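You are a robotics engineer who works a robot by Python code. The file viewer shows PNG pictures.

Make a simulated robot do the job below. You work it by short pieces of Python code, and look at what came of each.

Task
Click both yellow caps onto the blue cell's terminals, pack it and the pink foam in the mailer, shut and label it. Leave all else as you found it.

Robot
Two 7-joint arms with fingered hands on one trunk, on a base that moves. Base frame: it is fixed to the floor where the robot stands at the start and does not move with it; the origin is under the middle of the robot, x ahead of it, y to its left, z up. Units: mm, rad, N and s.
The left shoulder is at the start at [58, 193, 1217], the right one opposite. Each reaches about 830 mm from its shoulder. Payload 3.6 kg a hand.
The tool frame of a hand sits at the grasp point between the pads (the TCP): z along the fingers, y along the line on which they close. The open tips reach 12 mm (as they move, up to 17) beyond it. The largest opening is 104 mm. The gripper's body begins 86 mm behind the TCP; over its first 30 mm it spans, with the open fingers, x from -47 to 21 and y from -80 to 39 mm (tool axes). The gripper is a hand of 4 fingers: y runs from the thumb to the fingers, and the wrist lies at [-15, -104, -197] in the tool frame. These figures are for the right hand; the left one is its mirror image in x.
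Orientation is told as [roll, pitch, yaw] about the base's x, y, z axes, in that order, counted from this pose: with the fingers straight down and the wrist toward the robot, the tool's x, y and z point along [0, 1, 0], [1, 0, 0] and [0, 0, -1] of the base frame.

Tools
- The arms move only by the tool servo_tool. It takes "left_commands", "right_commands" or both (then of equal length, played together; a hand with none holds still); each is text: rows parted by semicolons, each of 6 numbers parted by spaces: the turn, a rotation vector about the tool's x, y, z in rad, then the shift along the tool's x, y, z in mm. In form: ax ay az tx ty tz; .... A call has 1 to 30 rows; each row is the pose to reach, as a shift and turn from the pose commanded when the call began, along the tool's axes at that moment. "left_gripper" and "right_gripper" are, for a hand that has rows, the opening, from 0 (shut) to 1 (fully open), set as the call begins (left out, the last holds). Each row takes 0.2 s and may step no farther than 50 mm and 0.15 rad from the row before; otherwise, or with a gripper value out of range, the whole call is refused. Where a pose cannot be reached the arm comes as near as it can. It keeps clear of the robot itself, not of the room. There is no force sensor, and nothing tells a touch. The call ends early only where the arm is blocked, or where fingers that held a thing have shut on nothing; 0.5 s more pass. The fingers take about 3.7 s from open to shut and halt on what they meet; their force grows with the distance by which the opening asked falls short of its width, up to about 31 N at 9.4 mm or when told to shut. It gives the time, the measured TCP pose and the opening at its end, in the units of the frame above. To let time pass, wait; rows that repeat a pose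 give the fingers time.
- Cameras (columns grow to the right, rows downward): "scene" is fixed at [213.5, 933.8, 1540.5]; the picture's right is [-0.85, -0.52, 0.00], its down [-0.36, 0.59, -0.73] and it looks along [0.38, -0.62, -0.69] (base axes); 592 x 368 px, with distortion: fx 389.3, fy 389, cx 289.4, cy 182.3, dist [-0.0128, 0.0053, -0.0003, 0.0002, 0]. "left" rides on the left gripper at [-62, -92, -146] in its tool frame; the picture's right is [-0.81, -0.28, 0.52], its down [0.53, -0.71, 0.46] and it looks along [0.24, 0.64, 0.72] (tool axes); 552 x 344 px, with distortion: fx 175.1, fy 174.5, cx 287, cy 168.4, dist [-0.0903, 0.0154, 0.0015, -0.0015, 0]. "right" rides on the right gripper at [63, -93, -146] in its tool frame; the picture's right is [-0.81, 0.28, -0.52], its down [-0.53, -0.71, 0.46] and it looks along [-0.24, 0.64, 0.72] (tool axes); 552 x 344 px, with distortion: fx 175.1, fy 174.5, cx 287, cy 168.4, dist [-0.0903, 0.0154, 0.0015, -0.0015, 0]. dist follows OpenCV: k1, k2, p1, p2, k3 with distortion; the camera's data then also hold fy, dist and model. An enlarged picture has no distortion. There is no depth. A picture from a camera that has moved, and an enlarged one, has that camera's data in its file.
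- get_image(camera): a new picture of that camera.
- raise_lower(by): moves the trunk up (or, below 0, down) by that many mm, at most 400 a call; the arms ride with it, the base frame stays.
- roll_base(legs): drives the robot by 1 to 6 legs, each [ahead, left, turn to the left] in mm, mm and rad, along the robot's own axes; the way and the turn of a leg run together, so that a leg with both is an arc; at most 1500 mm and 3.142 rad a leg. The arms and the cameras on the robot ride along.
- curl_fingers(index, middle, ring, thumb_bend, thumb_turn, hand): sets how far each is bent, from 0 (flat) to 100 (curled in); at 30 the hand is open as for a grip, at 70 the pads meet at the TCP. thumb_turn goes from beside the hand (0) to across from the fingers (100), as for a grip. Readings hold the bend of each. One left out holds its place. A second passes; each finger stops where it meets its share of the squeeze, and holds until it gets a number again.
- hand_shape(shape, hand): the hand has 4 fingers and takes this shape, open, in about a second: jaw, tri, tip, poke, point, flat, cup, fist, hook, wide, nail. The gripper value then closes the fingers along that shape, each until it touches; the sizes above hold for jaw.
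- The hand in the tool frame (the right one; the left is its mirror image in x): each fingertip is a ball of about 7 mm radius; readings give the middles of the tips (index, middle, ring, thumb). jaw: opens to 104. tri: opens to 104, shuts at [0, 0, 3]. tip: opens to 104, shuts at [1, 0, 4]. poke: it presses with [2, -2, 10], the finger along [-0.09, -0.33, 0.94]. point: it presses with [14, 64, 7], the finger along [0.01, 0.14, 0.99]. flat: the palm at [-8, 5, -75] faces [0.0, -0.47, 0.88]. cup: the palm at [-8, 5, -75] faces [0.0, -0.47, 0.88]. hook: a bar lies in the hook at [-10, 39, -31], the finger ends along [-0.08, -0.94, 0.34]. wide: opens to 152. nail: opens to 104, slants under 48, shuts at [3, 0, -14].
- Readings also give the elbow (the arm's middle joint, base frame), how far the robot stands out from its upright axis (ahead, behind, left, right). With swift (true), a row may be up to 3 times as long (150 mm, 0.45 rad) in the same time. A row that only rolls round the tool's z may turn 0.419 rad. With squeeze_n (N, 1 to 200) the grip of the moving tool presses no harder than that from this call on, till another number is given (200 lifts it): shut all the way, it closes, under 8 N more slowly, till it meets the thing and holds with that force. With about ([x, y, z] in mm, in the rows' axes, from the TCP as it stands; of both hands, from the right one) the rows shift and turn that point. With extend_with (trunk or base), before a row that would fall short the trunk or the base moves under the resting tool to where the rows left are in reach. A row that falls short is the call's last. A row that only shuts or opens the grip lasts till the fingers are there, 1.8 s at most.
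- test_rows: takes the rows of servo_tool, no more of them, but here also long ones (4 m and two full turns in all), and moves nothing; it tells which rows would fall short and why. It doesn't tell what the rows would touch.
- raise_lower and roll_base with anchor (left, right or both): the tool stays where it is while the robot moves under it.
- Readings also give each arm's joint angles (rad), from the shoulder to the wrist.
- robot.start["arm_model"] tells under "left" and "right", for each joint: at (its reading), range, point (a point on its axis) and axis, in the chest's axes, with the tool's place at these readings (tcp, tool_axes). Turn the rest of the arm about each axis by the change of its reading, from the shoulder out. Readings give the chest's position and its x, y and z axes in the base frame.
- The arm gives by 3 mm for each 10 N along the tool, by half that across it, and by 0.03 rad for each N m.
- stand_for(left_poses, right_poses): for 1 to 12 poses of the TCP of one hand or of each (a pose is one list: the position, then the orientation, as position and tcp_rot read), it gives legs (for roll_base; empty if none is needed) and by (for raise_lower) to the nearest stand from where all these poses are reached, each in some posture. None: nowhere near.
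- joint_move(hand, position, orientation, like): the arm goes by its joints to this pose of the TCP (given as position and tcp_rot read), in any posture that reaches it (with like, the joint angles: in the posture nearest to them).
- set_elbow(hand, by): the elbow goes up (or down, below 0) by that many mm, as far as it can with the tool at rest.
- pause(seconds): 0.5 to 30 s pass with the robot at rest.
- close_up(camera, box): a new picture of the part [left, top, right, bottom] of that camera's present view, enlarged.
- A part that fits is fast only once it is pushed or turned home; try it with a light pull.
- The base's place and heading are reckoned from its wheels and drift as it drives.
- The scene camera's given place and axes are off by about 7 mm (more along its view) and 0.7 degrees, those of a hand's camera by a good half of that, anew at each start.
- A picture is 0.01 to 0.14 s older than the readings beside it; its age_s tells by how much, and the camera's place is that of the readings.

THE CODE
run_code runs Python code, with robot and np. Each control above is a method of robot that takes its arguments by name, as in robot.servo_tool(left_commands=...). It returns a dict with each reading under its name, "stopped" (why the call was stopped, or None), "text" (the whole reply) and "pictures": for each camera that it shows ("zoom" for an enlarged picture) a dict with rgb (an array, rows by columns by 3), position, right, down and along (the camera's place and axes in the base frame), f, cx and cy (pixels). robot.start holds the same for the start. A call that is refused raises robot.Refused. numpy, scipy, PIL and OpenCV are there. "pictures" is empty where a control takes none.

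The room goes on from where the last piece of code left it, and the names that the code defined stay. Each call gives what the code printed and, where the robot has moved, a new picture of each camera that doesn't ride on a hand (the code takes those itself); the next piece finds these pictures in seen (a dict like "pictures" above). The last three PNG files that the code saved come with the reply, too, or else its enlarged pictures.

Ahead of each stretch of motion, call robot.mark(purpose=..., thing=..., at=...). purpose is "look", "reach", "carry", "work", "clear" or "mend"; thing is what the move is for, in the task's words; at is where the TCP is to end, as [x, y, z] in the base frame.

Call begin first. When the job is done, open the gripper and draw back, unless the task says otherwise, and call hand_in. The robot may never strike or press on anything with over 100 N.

Request:
begin()

```text
The code runs in /workdir/runs/start0.
clock: 0.0
left_position: [507.7, 111.0, 906.9]
left_tcp_rot: [-0.001, 0.002, -0.002]
left_finger_gap: 103.9
left_shape: jaw
left_bend: [30.0, 30.0, 30.0, 30.0, 97.0]
left_fingertips: [[-5.8, 58.6, 3.0], [11.9, 58.7, 3.8], [28.5, 60.0, 0.4], [0.3, -59.1, 1.7]]
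left_joint angles: [0.775, 0.18, -0.361, 2.019, 0.063, -1.691, 0.405]
left_elbow: [195.6, 236.6, 936.2]
right_position: [375.5, -190.0, 894.9]
right_tcp_rot: [-0.001, 0.0, 0.0]
right_finger_gap: 104.0
right_shape: jaw
right_bend: [30.0, 30.0, 30.0, 30.0, 97.0]
right_fingertips: [[5.2, 58.6, 2.4], [-11.5, 59.3, 3.8], [-28.0, 59.6, -0.5], [0.4, -58.4, 1.7]]
right_joint angles: [0.295, 0.251, -0.058, 2.498, 0.143, -1.71, 0.237]
right_elbow: [51.9, -266.6, 912.7]
trunk travel left (down, up): [-447.0, 89.0]
robot x, y, heading: [0.8, 1.5, -0.004]
stands out: [584.0, 260.0, 301.0, 327.0]
chest position: [40.0, 0.4, 1225.1]
chest axes: [[0.9166, 0.0, -0.3999], [0.0, 1.0, 0.0], [0.3999, 0.0, 0.9166]]
at 0 s; pictures: scene
```

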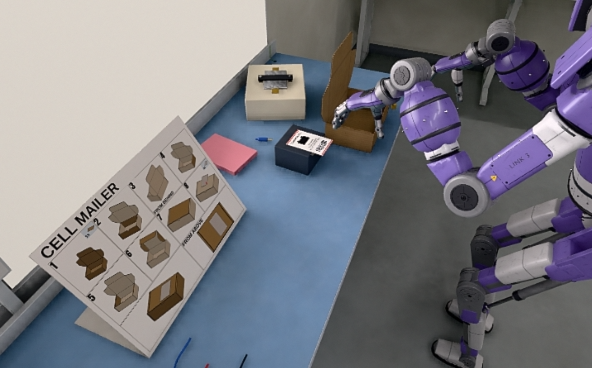

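```python
from PIL import Image
import json
print(robot.start.keys())
print(robot.start['text'])
def save(p,name,scale=1):
    im=Image.fromarray(p['rgb'])
    if scale!=1: im=im.resize((int(im.width*scale),int(im.height*scale)),Image.LANCZOS)
    im.save(name)
r=robot.close_up(camera='scene',box=[20,110,260,360])
p=r['pictures']['zoom']; print({k:v for k,v in p.items() if k!='rgb'},p['rgb'].shape)
save(p,'a.png')
r=robot.close_up(camera='scene',box=[230,20,410,180])
save(r['pictures']['zoom'],'b.png')
r=robot.close_up(camera='scene',box=[180,90,340,190])
save(r['pictures']['zoom'],'c.png')
print(robot.start['arm_model'])
```

```text
dict_keys(['stopped', 'text', 'clock', 'left_position', 'left_tcp_rot', 'left_finger_gap', 'left_shape', 'left_bend', 'left_fingertips', 'left_joint angles', 'left_elbow', 'right_position', 'right_tcp_rot', 'right_finger_gap', 'right_shape', 'right_bend', 'right_fingertips', 'right_joint angles', 'right_elbow', 'trunk travel left (down, up)', 'robot x, y, heading', 'stands out', 'chest position', 'chest axes', 'pictures', 'arm_model'])
clock: 0.0
left_position: [507.7, 111.0, 906.9]
left_tcp_rot: [-0.001, 0.002, -0.002]
left_finger_gap: 103.9
left_shape: jaw
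left_bend: [30.0, 30.0, 30.0, 30.0, 97.0]
left_fingertips: [[-5.8, 58.6, 3.0], [11.9, 58.7, 3.8], [28.5, 60.0, 0.4], [0.3, -59.1, 1.7]]
left_joint angles: [0.775, 0.18, -0.361, 2.019, 0.063, -1.691, 0.405]
left_elbow: [195.6, 236.6, 936.2]
right_position: [375.5, -190.0, 894.9]
right_tcp_rot: [-0.001, 0.0, 0.0]
right_finger_gap: 104.0
right_shape: jaw
right_bend: [30.0, 30.0, 30.0, 30.0, 97.0]
right_fingertips: [[5.2, 58.6, 2.4], [-11.5, 59.3, 3.8], [-28.0, 59.6, -0.5], [0.4, -58.4, 1.7]]
right_joint angles: [0.295, 0.251, -0.058, 2.498, 0.143, -1.71, 0.237]
right_elbow: [51.9, -266.6, 912.7]
trunk travel left (down, up): [-447.0, 89.0]
robot x, y, heading: [0.8, 1.5, -0.004]
stands out: [584.0, 260.0, 301.0, 327.0]
chest position: [40.0, 0.4, 1225.1]
chest axes: [[0.9166, 0.0, -0.3999], [0.0, 1.0, 0.0], [0.3999, 0.0, 0.9166]]
{'position': array([ 213.5,  933.8, 1540.5]), 'right': array([-0.8541, -0.5202,  0.    ]), 'down': array([-0.3582,  0.5882, -0.7251]), 'along': array([ 0.3771, -0.6192, -0.6887]), 'f': 577.0, 'cx': 452.6, 'cy': 107.7, 'age_s': 0.041} (373, 592, 3)
{'left': {'at': [0.77475, 0.18047, -0.36146, 2.01917, 0.06318, -1.69087, 0.40509], 'range': [[-1.15192, 2.96706], [-0.40143, 2.56563], [-2.56563, 2.56563], [0.03491, 2.51327], [-2.86234, 2.86234], [-2.00713, 2.00713], [-3.00197, 3.00197]], 'point': [[20.0, 124.6, 0.0], [20.0, 192.6, 0.0], [84.4, 209.4, -65.8], [255.5, 238.4, -201.6], [314.3, 202.7, -133.7], [381.7, 126.1, 33.5], [429.6, 126.1, 6.5]], 'axis': [[0.0, -1.0, 0.0], [0.7146, 0.0, 0.6996], [-0.6882, -0.1794, 0.703], [-0.1353, -0.9202, -0.3673], [-0.344, 0.3913, -0.8536], [-0.1937, -0.9191, -0.3433], [-0.8709, 0.0, 0.4914]], 'slides': [False, False, False, False, False, False, False], 'tcp': [556.3, 111.1, -105.6], 'tool_axes': [[0.0, 1.0, 0.0001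], [0.9166, 0.0, 0.3998], [0.3998, 0.0001, -0.9166]]}, 'right': {'at': [0.29479, 0.25185, -0.05672, 2.49687, 0.14277, -1.71042, 0.23667], 'range': [[-1.15192, 2.96706], [-0.40143, 2.56563], [-2.56563, 2.56563], [0.03491, 2.51327], [-2.86234, 2.86234], [-2.00713, 2.00713], [-3.00197, 3.00197]], 'point': [[20.0, -124.6, 0.0], [20.0, -192.6, 0.0], [46.3, -215.9, -86.7], [135.8, -268.8, -281.1], [195.5, -250.5, -207.3], [264.3, -205.0, -29.7], [312.2, -205.0, -56.7]], 'axis': [[0.0, -1.0, 0.0], [-0.9569, 0.0, -0.2905], [0.2813, -0.2492, -0.9267], [-0.018, -0.9669, 0.2545], [0.3517, 0.2322, 0.9069], [0.1153, -0.9721, 0.2042], [0.871, 0.0001, -0.4913]], 'slides': [False, False, False, False, False, False, False], 'tcp': [438.9, -190.0, -168.7], 'tool_axes': [[-0.0001, 1.0, 0.0], [0.9166, 0.0001, 0.3999], [0.3999, 0.0, -0.9166]]}}
at 0 s; pictures: a.png, b.png, c.png
```

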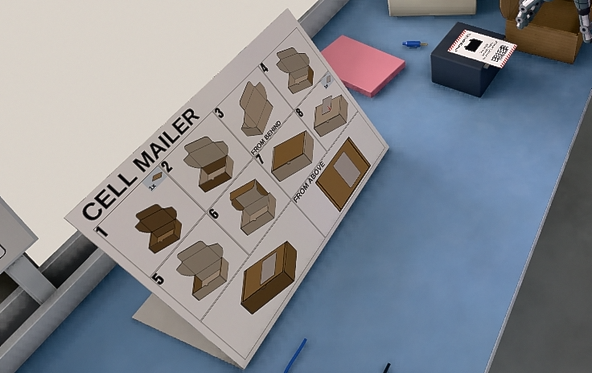

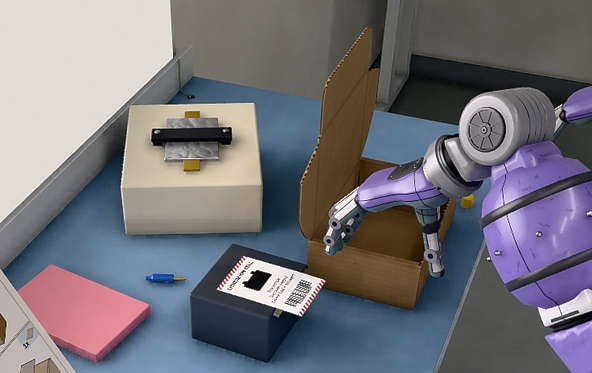

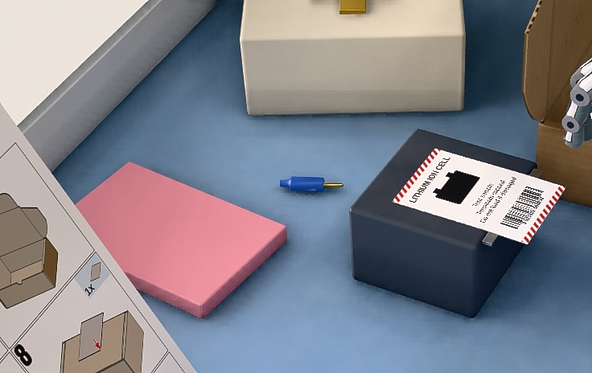

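```python
def zoom(cam,box,name=None,scale=1):
    r=robot.close_up(camera=cam,box=box)
    p=r['pictures']['zoom']
    if name: save(p,name,scale)
    return p
z1=zoom('scene',[60,190,160,290],'a.png',2)
z2=zoom('scene',[130,135,230,235],'b.png',2)
z3=zoom('scene',[95,225,195,325],'c.png',2)
```

```text
at 0 s; pictures: a.png, b.png, c.png
```

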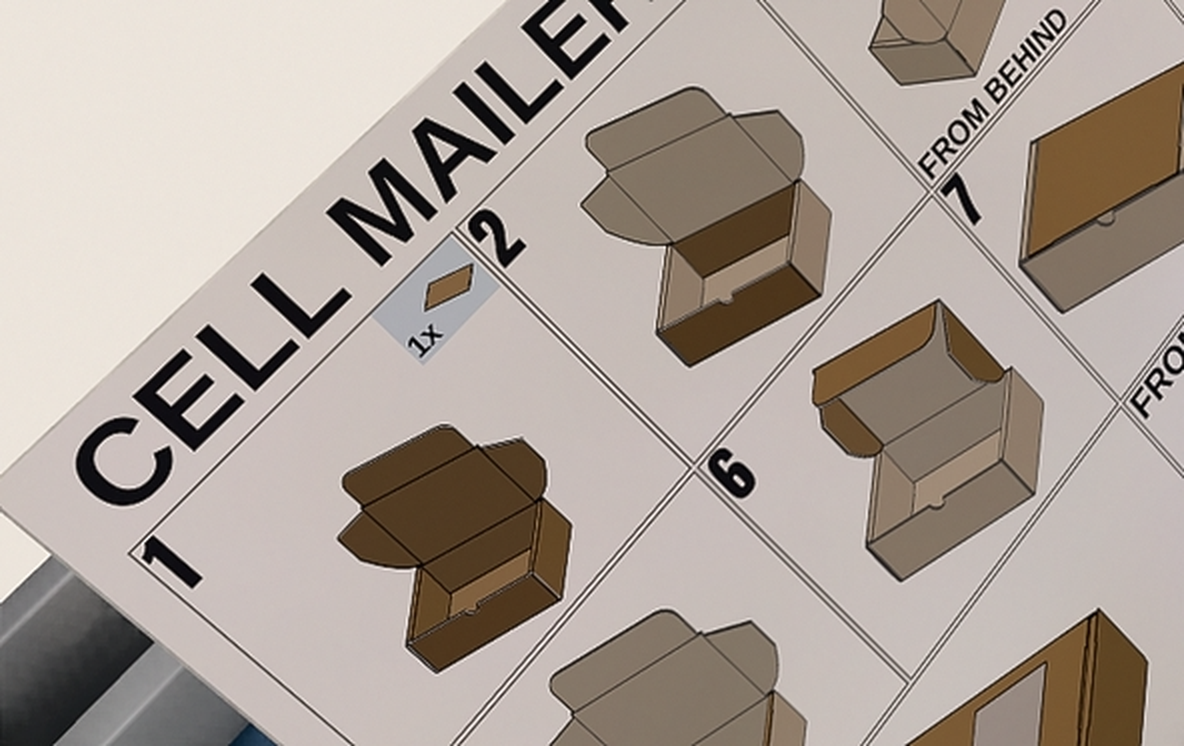

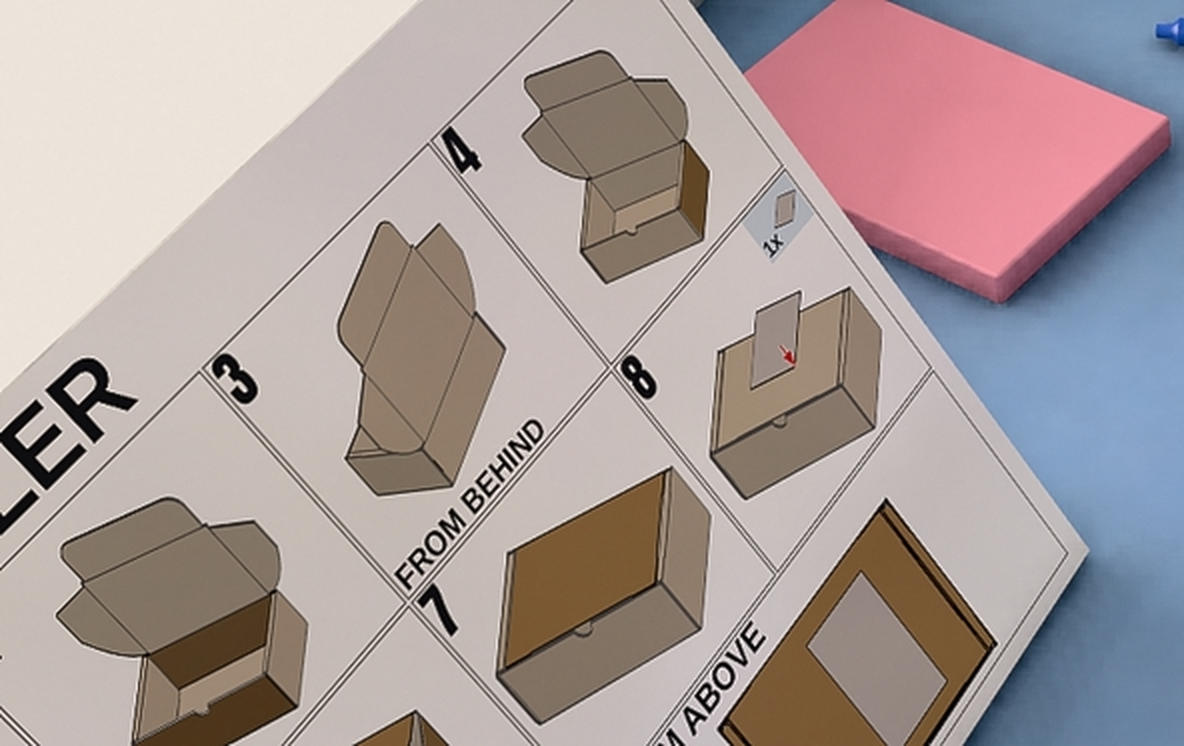

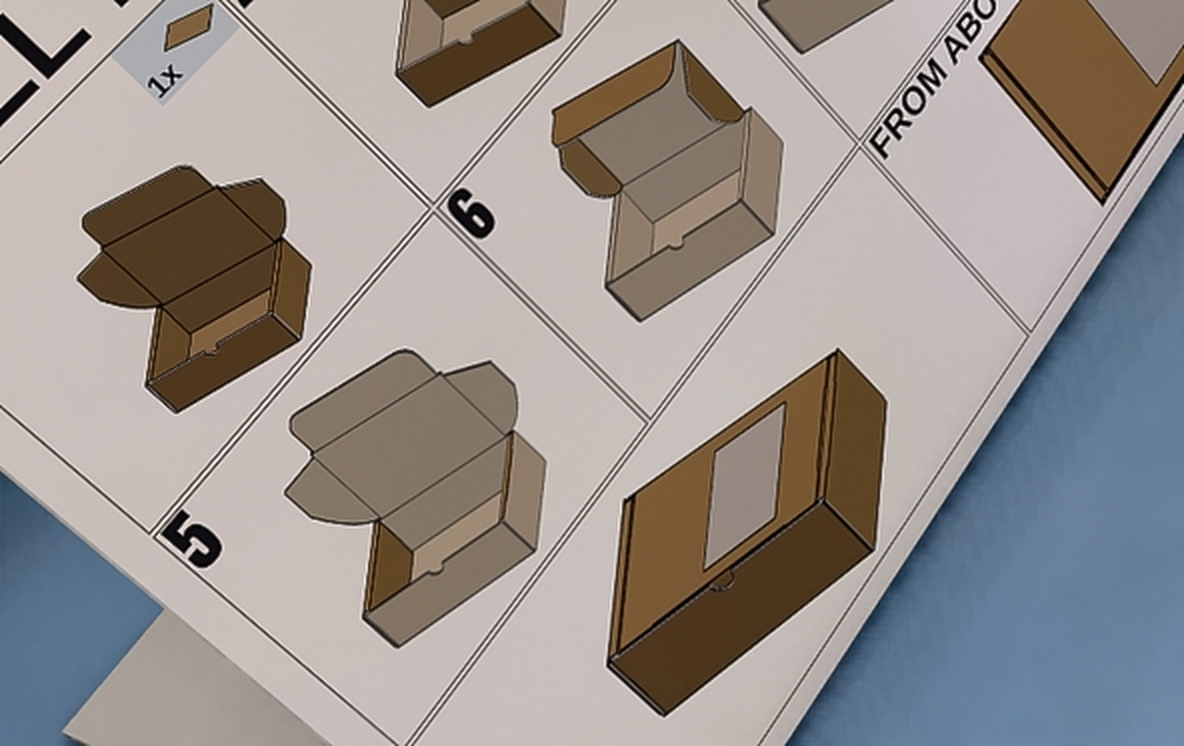

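```python
L0=robot.get_image(camera='left')['pictures']['left']
R0=robot.get_image(camera='right')['pictures']['right']
save(L0,'a.png',2); save(R0,'b.png',2)
print({k:v for k,v in L0.items() if k!='rgb'})
print({k:v for k,v in R0.items() if k!='rgb'})
z4=zoom('scene',[160,165,250,260],'c.png',2)
```

```text
{'position': array([ 415.6,   49.3, 1051.1]), 'right': array([-0.2757, -0.8102, -0.5172]), 'down': array([-0.7131,  0.5332, -0.4552]), 'along': array([ 0.6446,  0.2433, -0.7247]), 'f': 175.1, 'cx': 287.0, 'cy': 168.4, 'fy': 174.5, 'dist': array([-0.0903,  0.0154,  0.0015, -0.0015,  0.    ]), 'model': 'radial', 'age_s': 0.035}
{'position': array([ 281.4, -127.1, 1041.5]), 'right': array([ 0.2753, -0.8098,  0.5182]), 'down': array([-0.7128, -0.5336, -0.4552]), 'along': array([ 0.6451, -0.244 , -0.7241]), 'f': 175.1, 'cx': 287.0, 'cy': 168.4, 'fy': 174.5, 'dist': array([-0.0903,  0.0154,  0.0015, -0.0015,  0.    ]), 'model': 'radial', 'age_s': 0.043}
at 0 s; pictures: a.png, b.png, c.png
```

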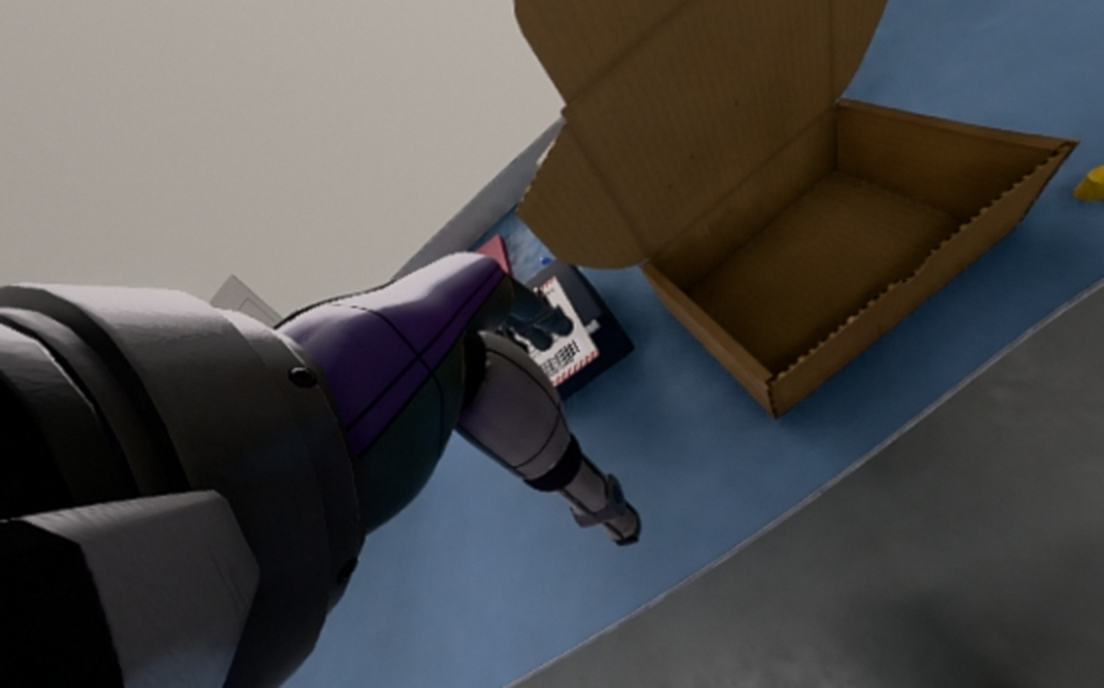

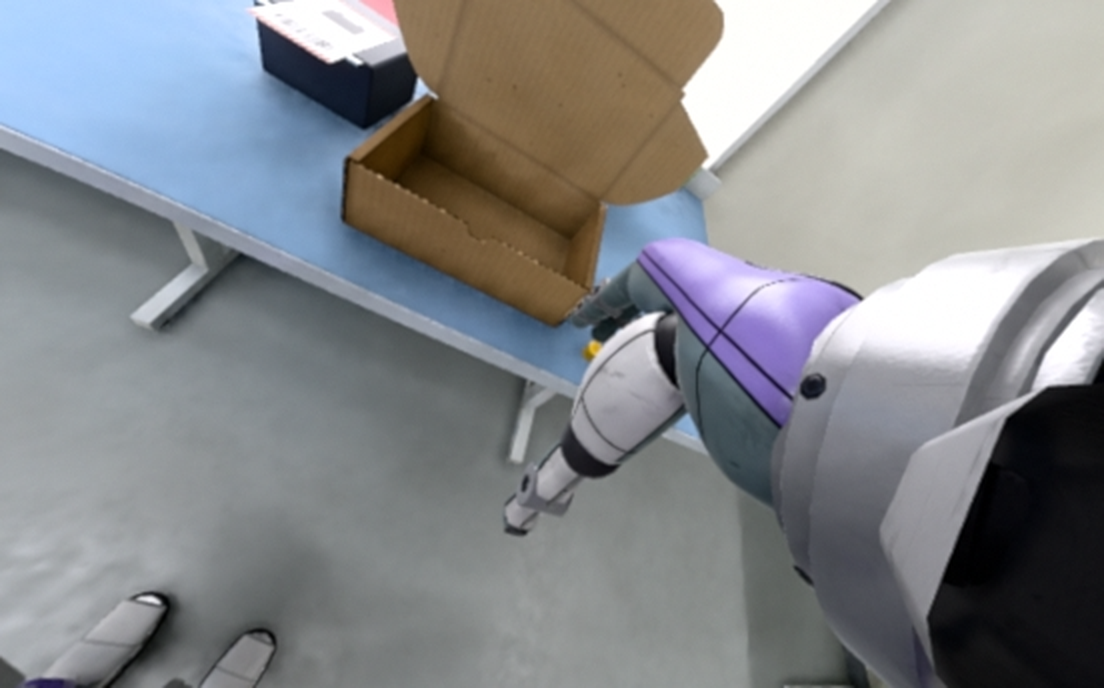

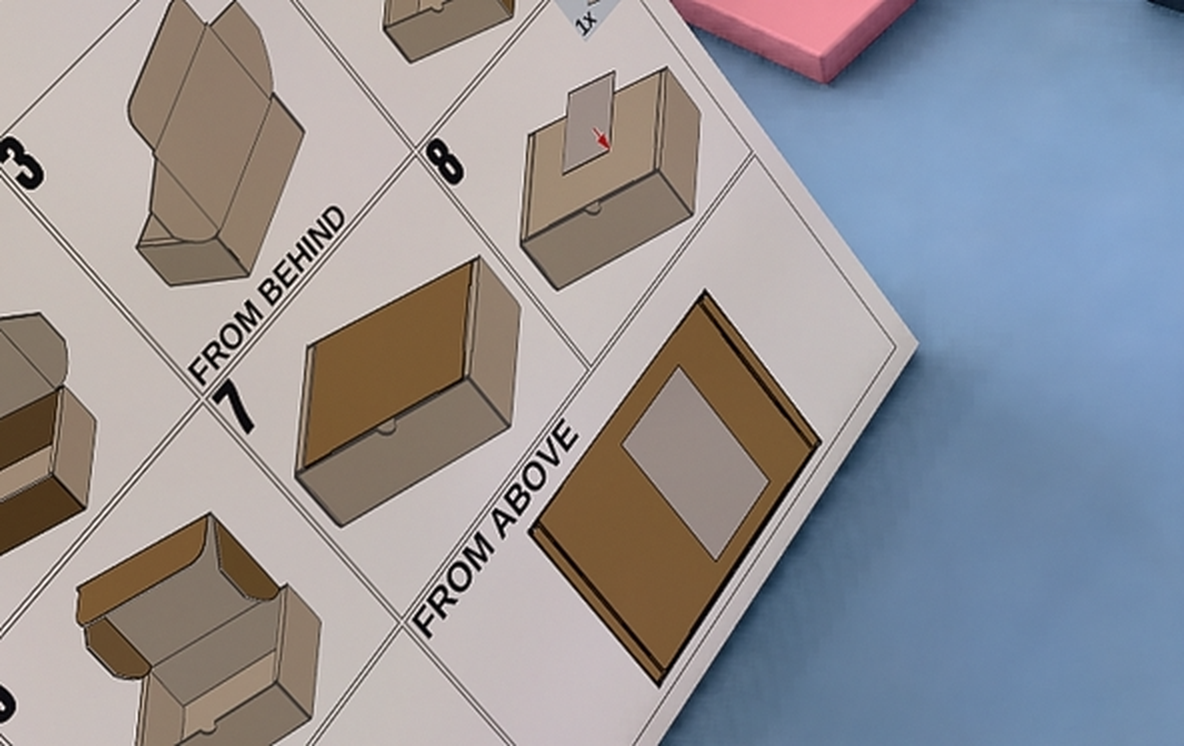

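```python
za=zoom('right',[255,90,375,210],'a.png',2)
zb=zoom('left',[462,40,552,130],'b.png',2)
zc=zoom('scene',[320,50,420,150],'c.png',2)
```

```text
at 0 s; pictures: a.png, b.png, c.png
```

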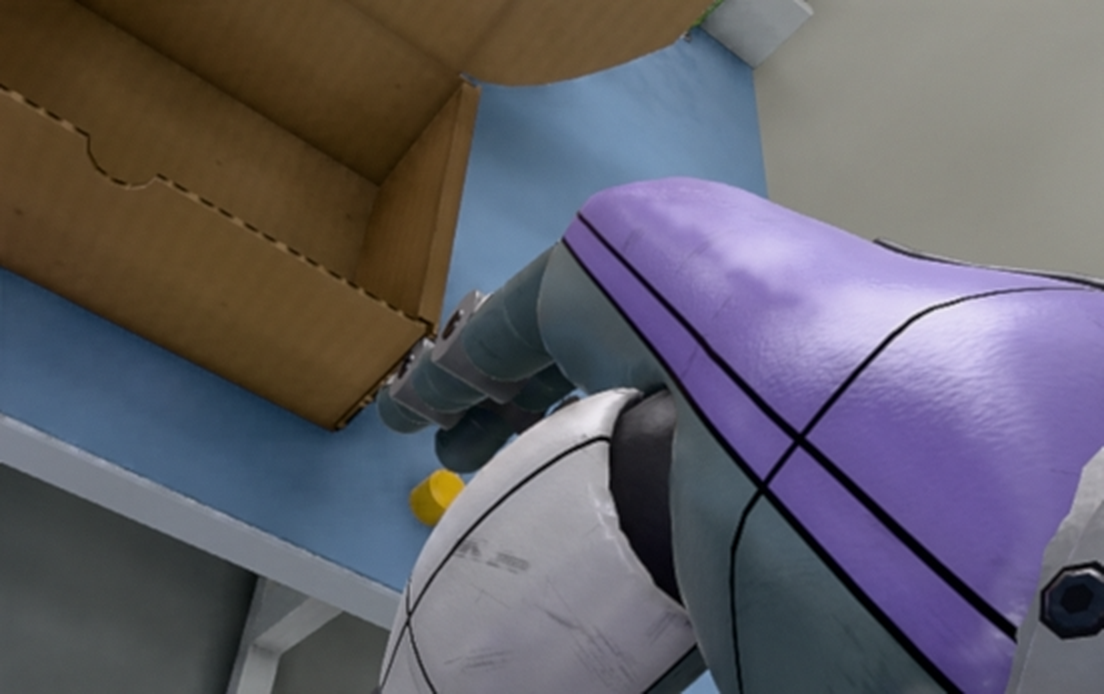

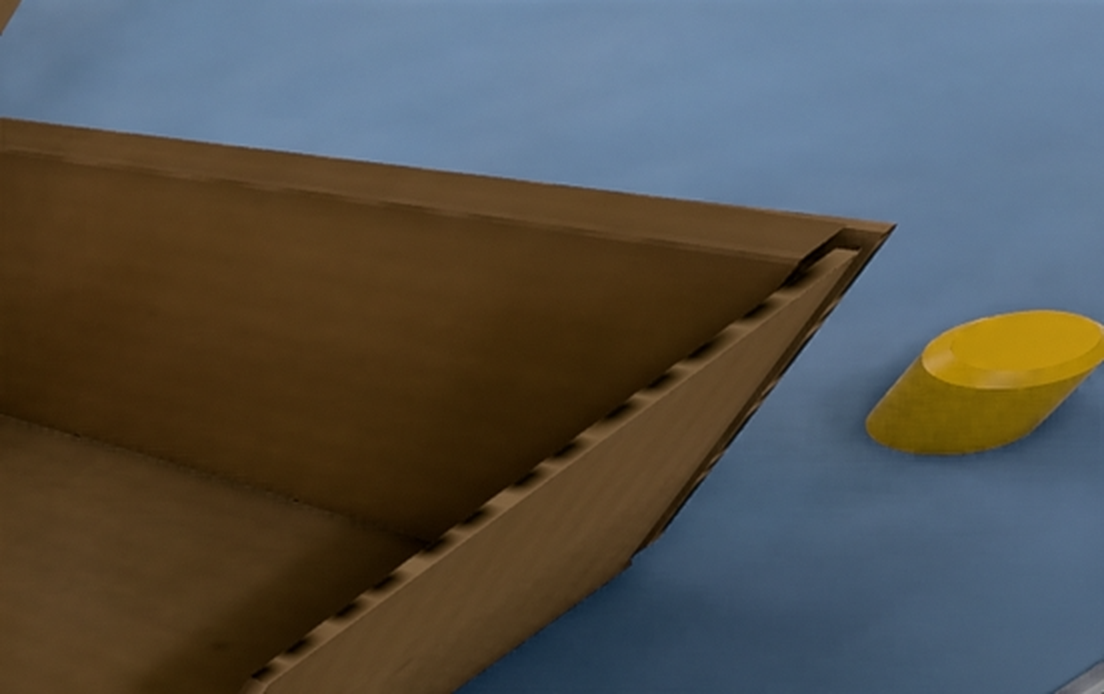

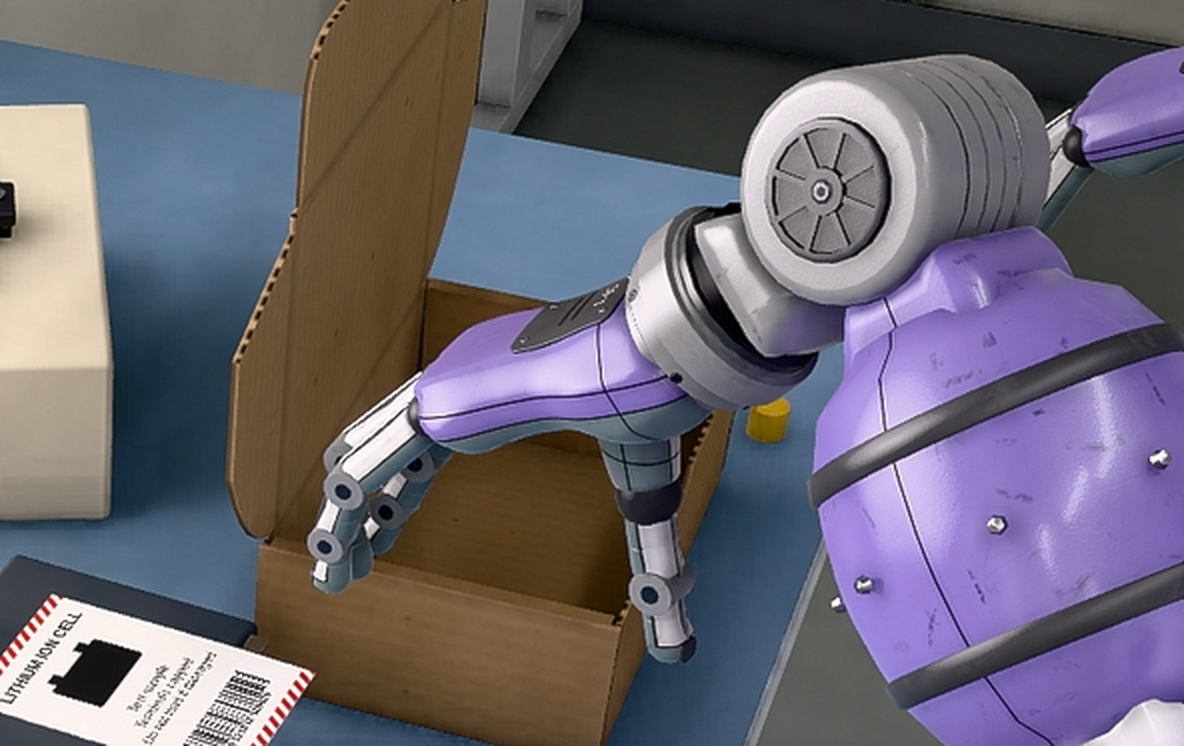

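```python
import cv2
from scipy.spatial.transform import Rotation as Rot
from PIL import ImageDraw
np.set_printoptions(precision=1,suppress=True)
def ray(p,u,v):
    f=p['f']; fy=p.get('fy',f)
    if 'dist' in p:
        K=np.array([[f,0,p['cx']],[0,fy,p['cy']],[0,0,1.]])
        xy=cv2.undistortPointsIter(np.array([[[u,v]]],float),K,np.array(p['dist'],float),None,None,(cv2.TERM_CRITERIA_COUNT,50,1e-9))[0,0]
    else: xy=[(u-p['cx'])/f,(v-p['cy'])/fy]
    d=xy[0]*np.array(p['right'])+xy[1]*np.array(p['down'])+np.array(p['along'])
    return np.array(p['position'],float),d/np.linalg.norm(d)
def s2(u,v,s=2): return ((u+.5)/s-.5,(v+.5)/s-.5)
def onz(p,u,v,z,s=1):
    u,v=s2(u,v,s)
    o,d=ray(p,u,v); return o+d*(z-o[2])/d[2]
def tri(*obs):
    A=np.zeros((3,3));b=np.zeros(3);rs=[]
    for ob in obs:
        p,u,v=ob[:3]; s=ob[3] if len(ob)>3 else 1
        o,d=ray(p,*s2(u,v,s)); M=np.eye(3)-np.outer(d,d);A+=M;b+=M@o;rs.append((o,M))
    x=np.linalg.solve(A,b)
    return x,[round(float(np.linalg.norm(M@(x-o))),1) for o,M in rs]
def proj(p,X):
    X=np.atleast_2d(np.array(X,float))-p['position']
    c=np.stack([X@p['right'],X@p['down'],X@p['along']],1)
    f=p['f']; fy=p.get('fy',f)
    K=np.array([[f,0,p['cx']],[0,fy,p['cy']],[0,0,1.]])
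    uv,_=cv2.projectPoints(c,np.zeros(3),np.zeros(3),K,np.array(p.get('dist',np.zeros(5)),float))
    return uv[:,0]
print('FR top',tri((za,437,328,2),(zb,893,226,2)))
print('FR bot',tri((za,335,430,2),(zb,630,565,2)))
print('FL top',tri((R0,348,158,2),(L0,771,381,2),(zc,620,626,2)))
print('FL bot',tri((R0,343,220,2),(L0,776,417,2)))
print('BR top',tri((za,478,87,2),(L0,840,98,2),(zc,428,279,2)))
print('BL top',tri((R0,428,95,2),(L0,641,264,2),(zc,260,541,2)))
print('cap top',tri((za,446,486,2),(zb,1017,342,2)))
print('cap bot',tri((za,428,510,2),(zb,950,420,2),(zc,767,430,2)))
zd=zoom('right',[110,0,230,120],'a.png',2)
ze=zoom('left',[225,100,345,220],'b.png',2)
zf=zoom('scene',[265,110,365,180],'c.png',2)
```

```text
FR top (array([ 524.4, -196.3,  835.5]), [0.4, 0.4])
FR bot (array([ 525.5, -196.9,  763.4]), [0.1, 0.1])
FL top (array([483.7,  15.9, 851.9]), [6.6, 6.0, 5.3])
FL bot (array([491.4,  21.8, 769.2]), [1.4, 1.4])
BR top (array([ 655.9, -172.1,  850.9]), [8.0, 10.0, 14.9])
BL top (array([626.8,  38.5, 847.5]), [7.9, 4.4, 10.8])
cap top (array([ 521.6, -243.5,  777.8]), [1.3, 1.3])
cap bot (array([ 507.5, -234.6,  787.6]), [8.5, 13.9, 14.0])
at 0 s; pictures: a.png, b.png, c.png
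```

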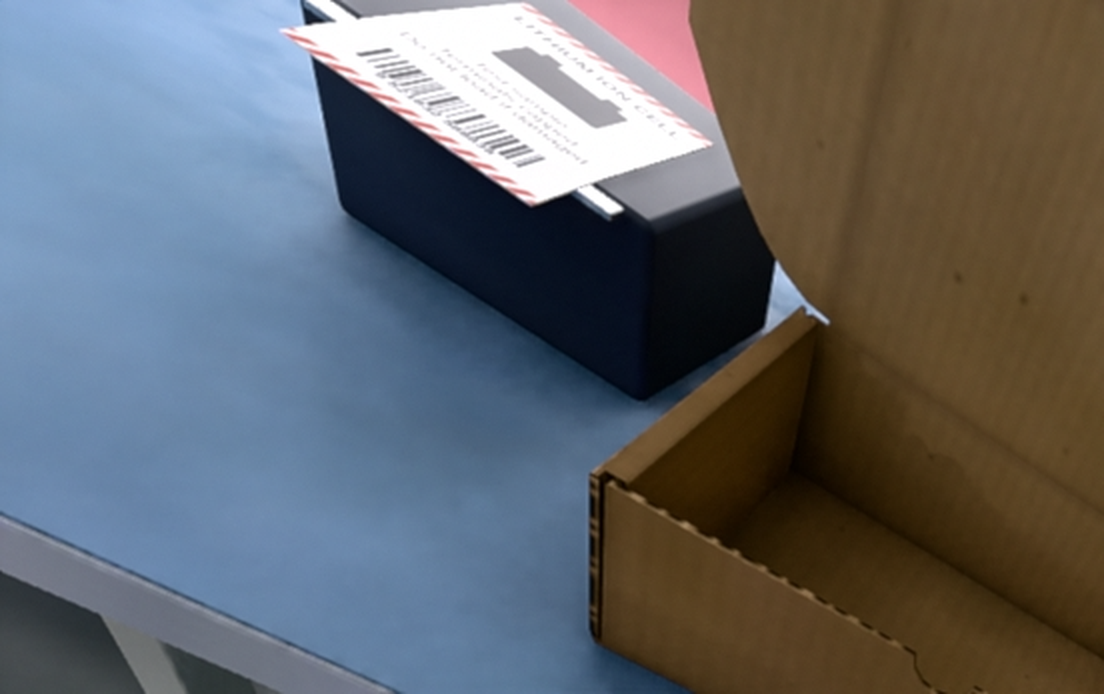

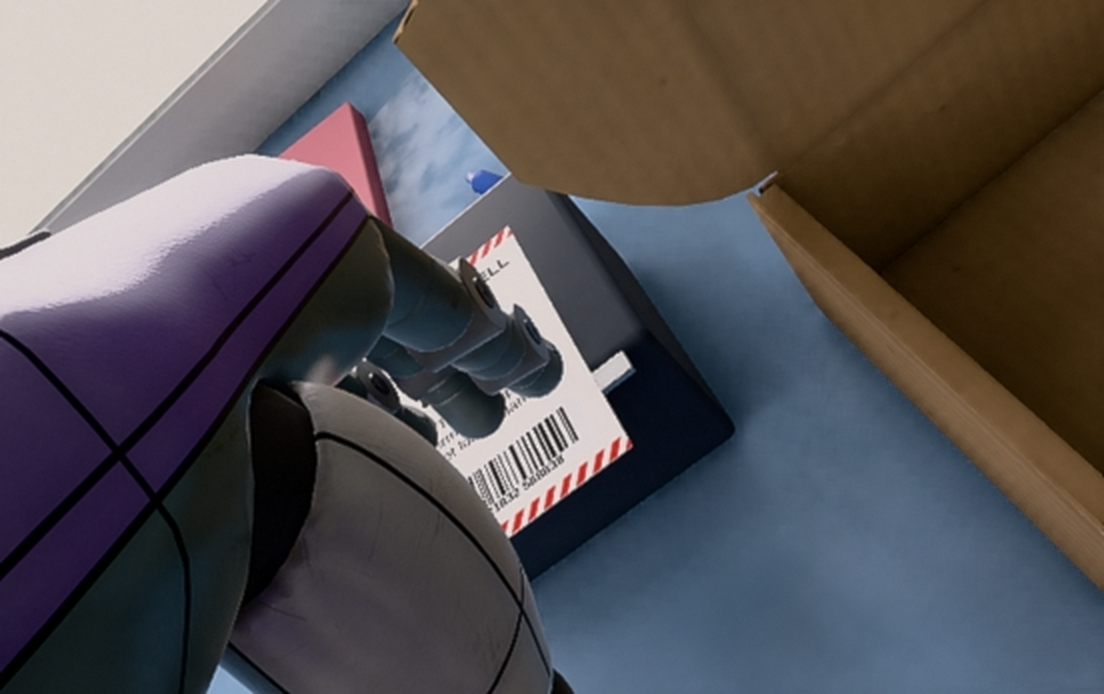

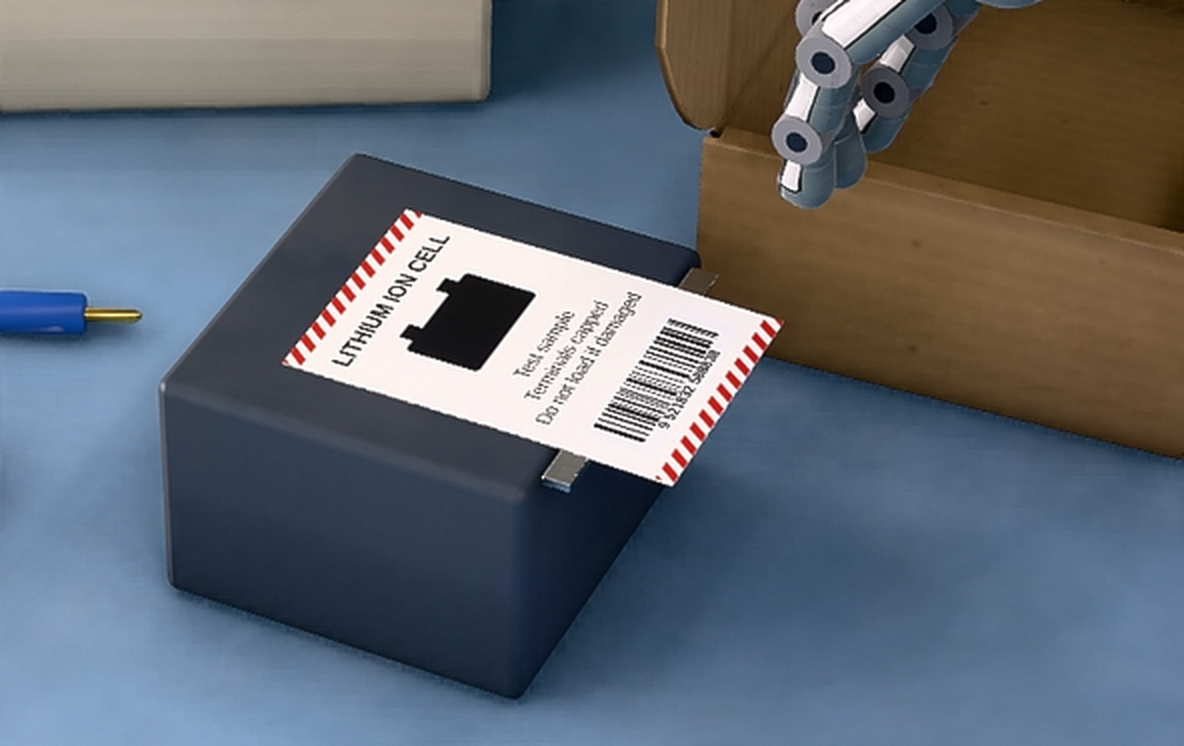

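```python
zg=zoom('right',[285,140,345,190],'a.png',2)
zh=zoom('scene',[360,55,480,175],'b.png',2)
zi=zoom('right',[300,170,400,250],'c.png',2)
print(onz(za,570,400,790,2), onz(za,570,400,763,2))
for u,v in [(0,125),(400,300),(580,385),(690,432)]: print('edge',onz(R0,u,v,763,2))
print(onz(za,755,70,763,2),onz(za,770,195,763,2))
S0=robot.start['pictures']['scene']
for P in [[520,-243,763],[580,-300,763],[520,-300,763],[600,-400,763],[700,-300,763]]: print(P,proj(S0,P),proj(R0,P)*2,proj(L0,P)*2)
```

```text
[ 590.8 -280.4  790. ] [ 624.  -296.8  763. ]
edge [410.2 203.7 763. ]
edge [454.5 -59.7 763. ]
edge [ 478.9 -245.1  763. ]
edge [ 504.4 -400.4  763. ]
[1113.3 -399.6  763. ] [ 945.4 -421.9  763. ]
[520, -243, 763] [[388.2 115.2]] [[587.9 353.7]] [[1098.6  192.9]]
[580, -300, 763] [[378.4 103. ]] [[636.3 341.7]] [[1081.2  112.5]]
[520, -300, 763] [[393.8 107.7]] [[627.8 379.6]] [[1251.   121.8]]
[600, -400, 763] [[383.3  89.7]] [[694.  369.8]] [[1293.8  -34.1]]
[700, -300, 763] [[348.8  94.2]] [[649.  283.3]] [[925.4  81.7]]
at 0 s; pictures: a.png, b.png, c.png
```

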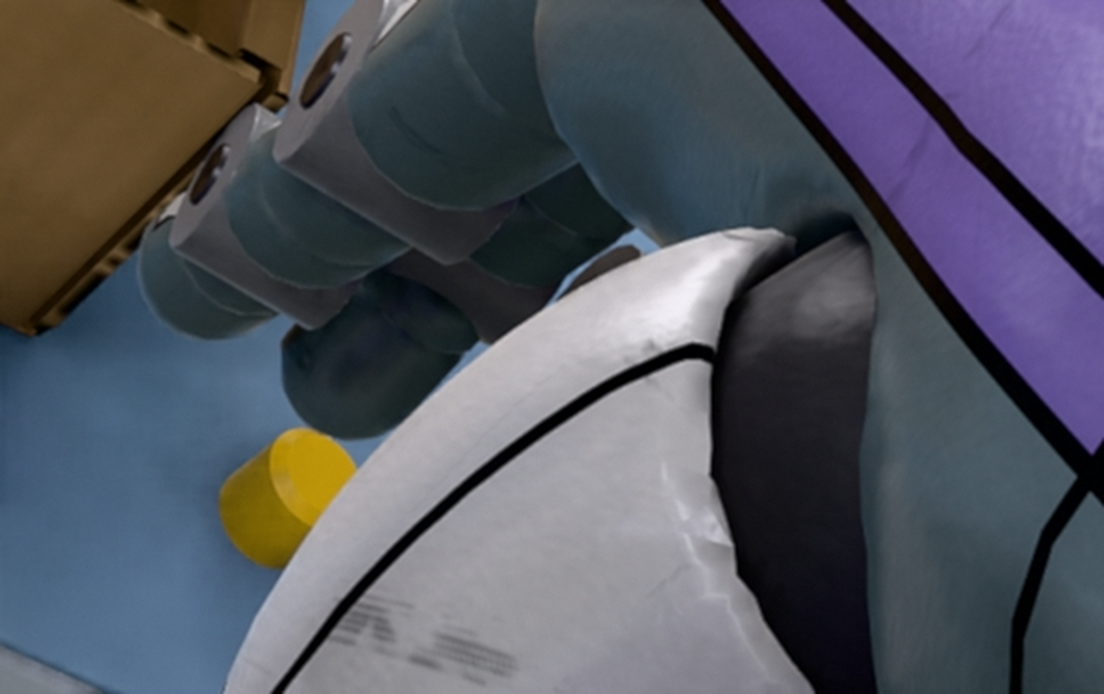

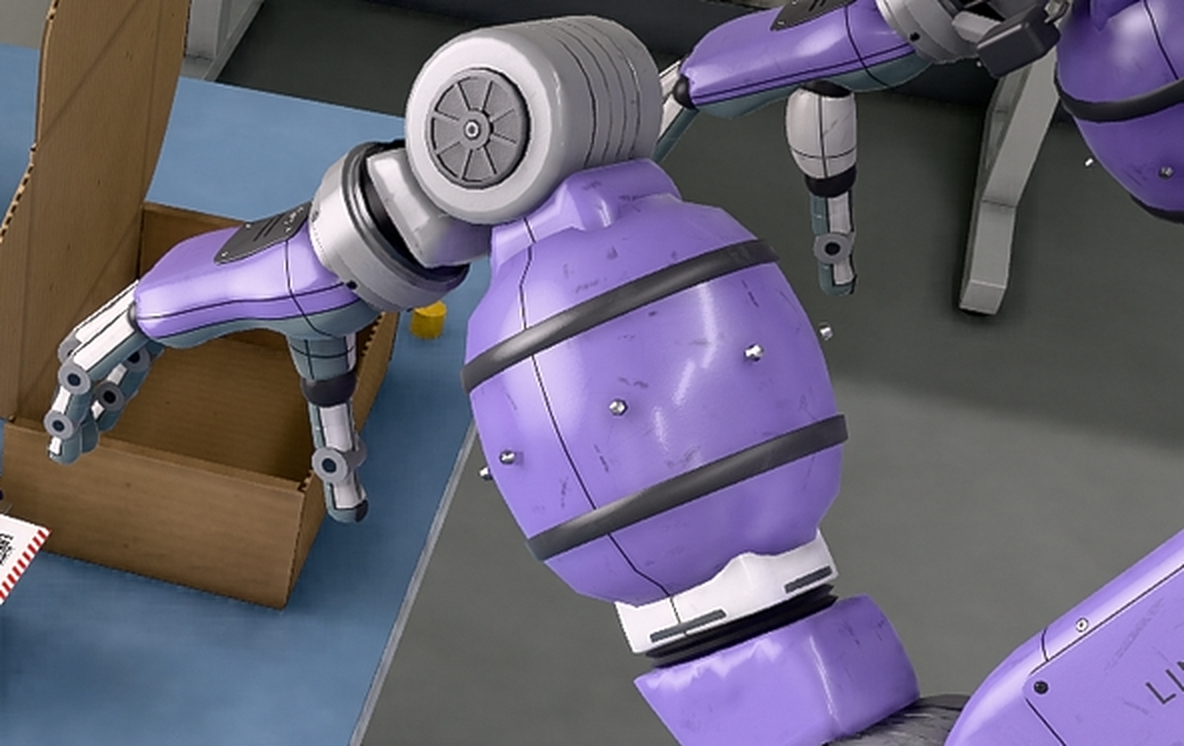

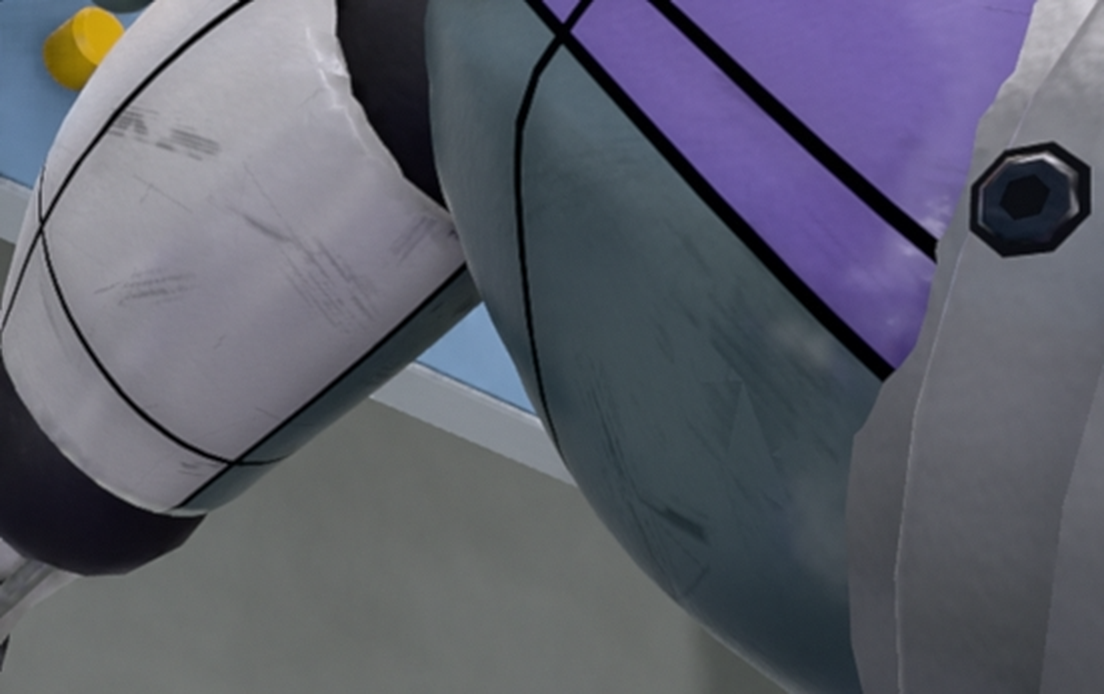

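```python
from scipy.optimize import least_squares
R_ref=np.array([[0,1,0],[1,0,0],[0,0,-1.]]).T
def Rof(rpy): return Rot.from_euler('xyz',rpy).as_matrix()@R_ref
def rpy_of(R): return Rot.from_matrix(R@R_ref.T).as_euler('xyz')
for p in (za,zd,zg,zi,R0): p['cam']='right'
for p in (zb,ze,L0): p['cam']='left'
for p in (zc,zf,zh,S0,z1,z2,z3,z4): p['cam']='scene'
def zoom(cam,box,name=None,scale=2):
    global last
    r=robot.close_up(camera=cam,box=[int(b) for b in box])
    p=r['pictures']['zoom']; p['cam']=cam
    if name: save(p,name,scale)
    return p
def img(cam,name=None,scale=2):
    r=robot.get_image(camera=cam)
    p=r['pictures'][cam]; p['cam']=cam
    if name: save(p,name,scale)
    return p
st=robot.start
def tips(st,h):
    return np.array(st[h+'_position'])+np.array(st[h+'_fingertips'])@Rof(st[h+'_tcp_rot']).T
CAL={c:np.zeros(6) for c in ('scene','left','right')}
def corr(p,cal=None):
    c=(cal or CAL)[p['cam']]
    M=np.stack([p['right'],p['down'],p['along']],1)
    q=dict(p); q['position']=np.array(p['position'])+M@c[3:]
    M2=M@Rot.from_rotvec(c[:3]).as_matrix()
    q['right'],q['down'],q['along']=M2.T
    return q
def overlay(p,pts,name,s=2,rad=None,lines=(),cal=True):
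    q=corr(p) if cal else p
    im=Image.fromarray(p['rgb']); im=im.resize((im.width*s,im.height*s),Image.LANCZOS); d=ImageDraw.Draw(im)
    for P in pts:
        u,v=(proj(q,P)[0]+.5)*s-.5
        r=3 if rad is None else rad*s*q['f']/((np.array(P)-q['position'])@q['along'])
        if r>0: d.ellipse([u-r,v-r,u+r,v+r],outline=(255,0,0))
    for ln in lines:
        uv=(proj(q,ln)+.5)*s-.5
        d.line([tuple(x) for x in uv],fill=(0,255,0))
    im.save(name)
zj=zoom('right',[230,140,350,280])
zk=zoom('left',[240,140,360,285])
overlay(zj,tips(st,'right'),'a.png',rad=7)
overlay(zk,tips(st,'left'),'b.png',rad=7)
overlay(zh,list(tips(st,'left'))+list(tips(st,'right')),'c.png',rad=7)
```

```text
at 0 s; pictures: a.png, b.png, c.png
```

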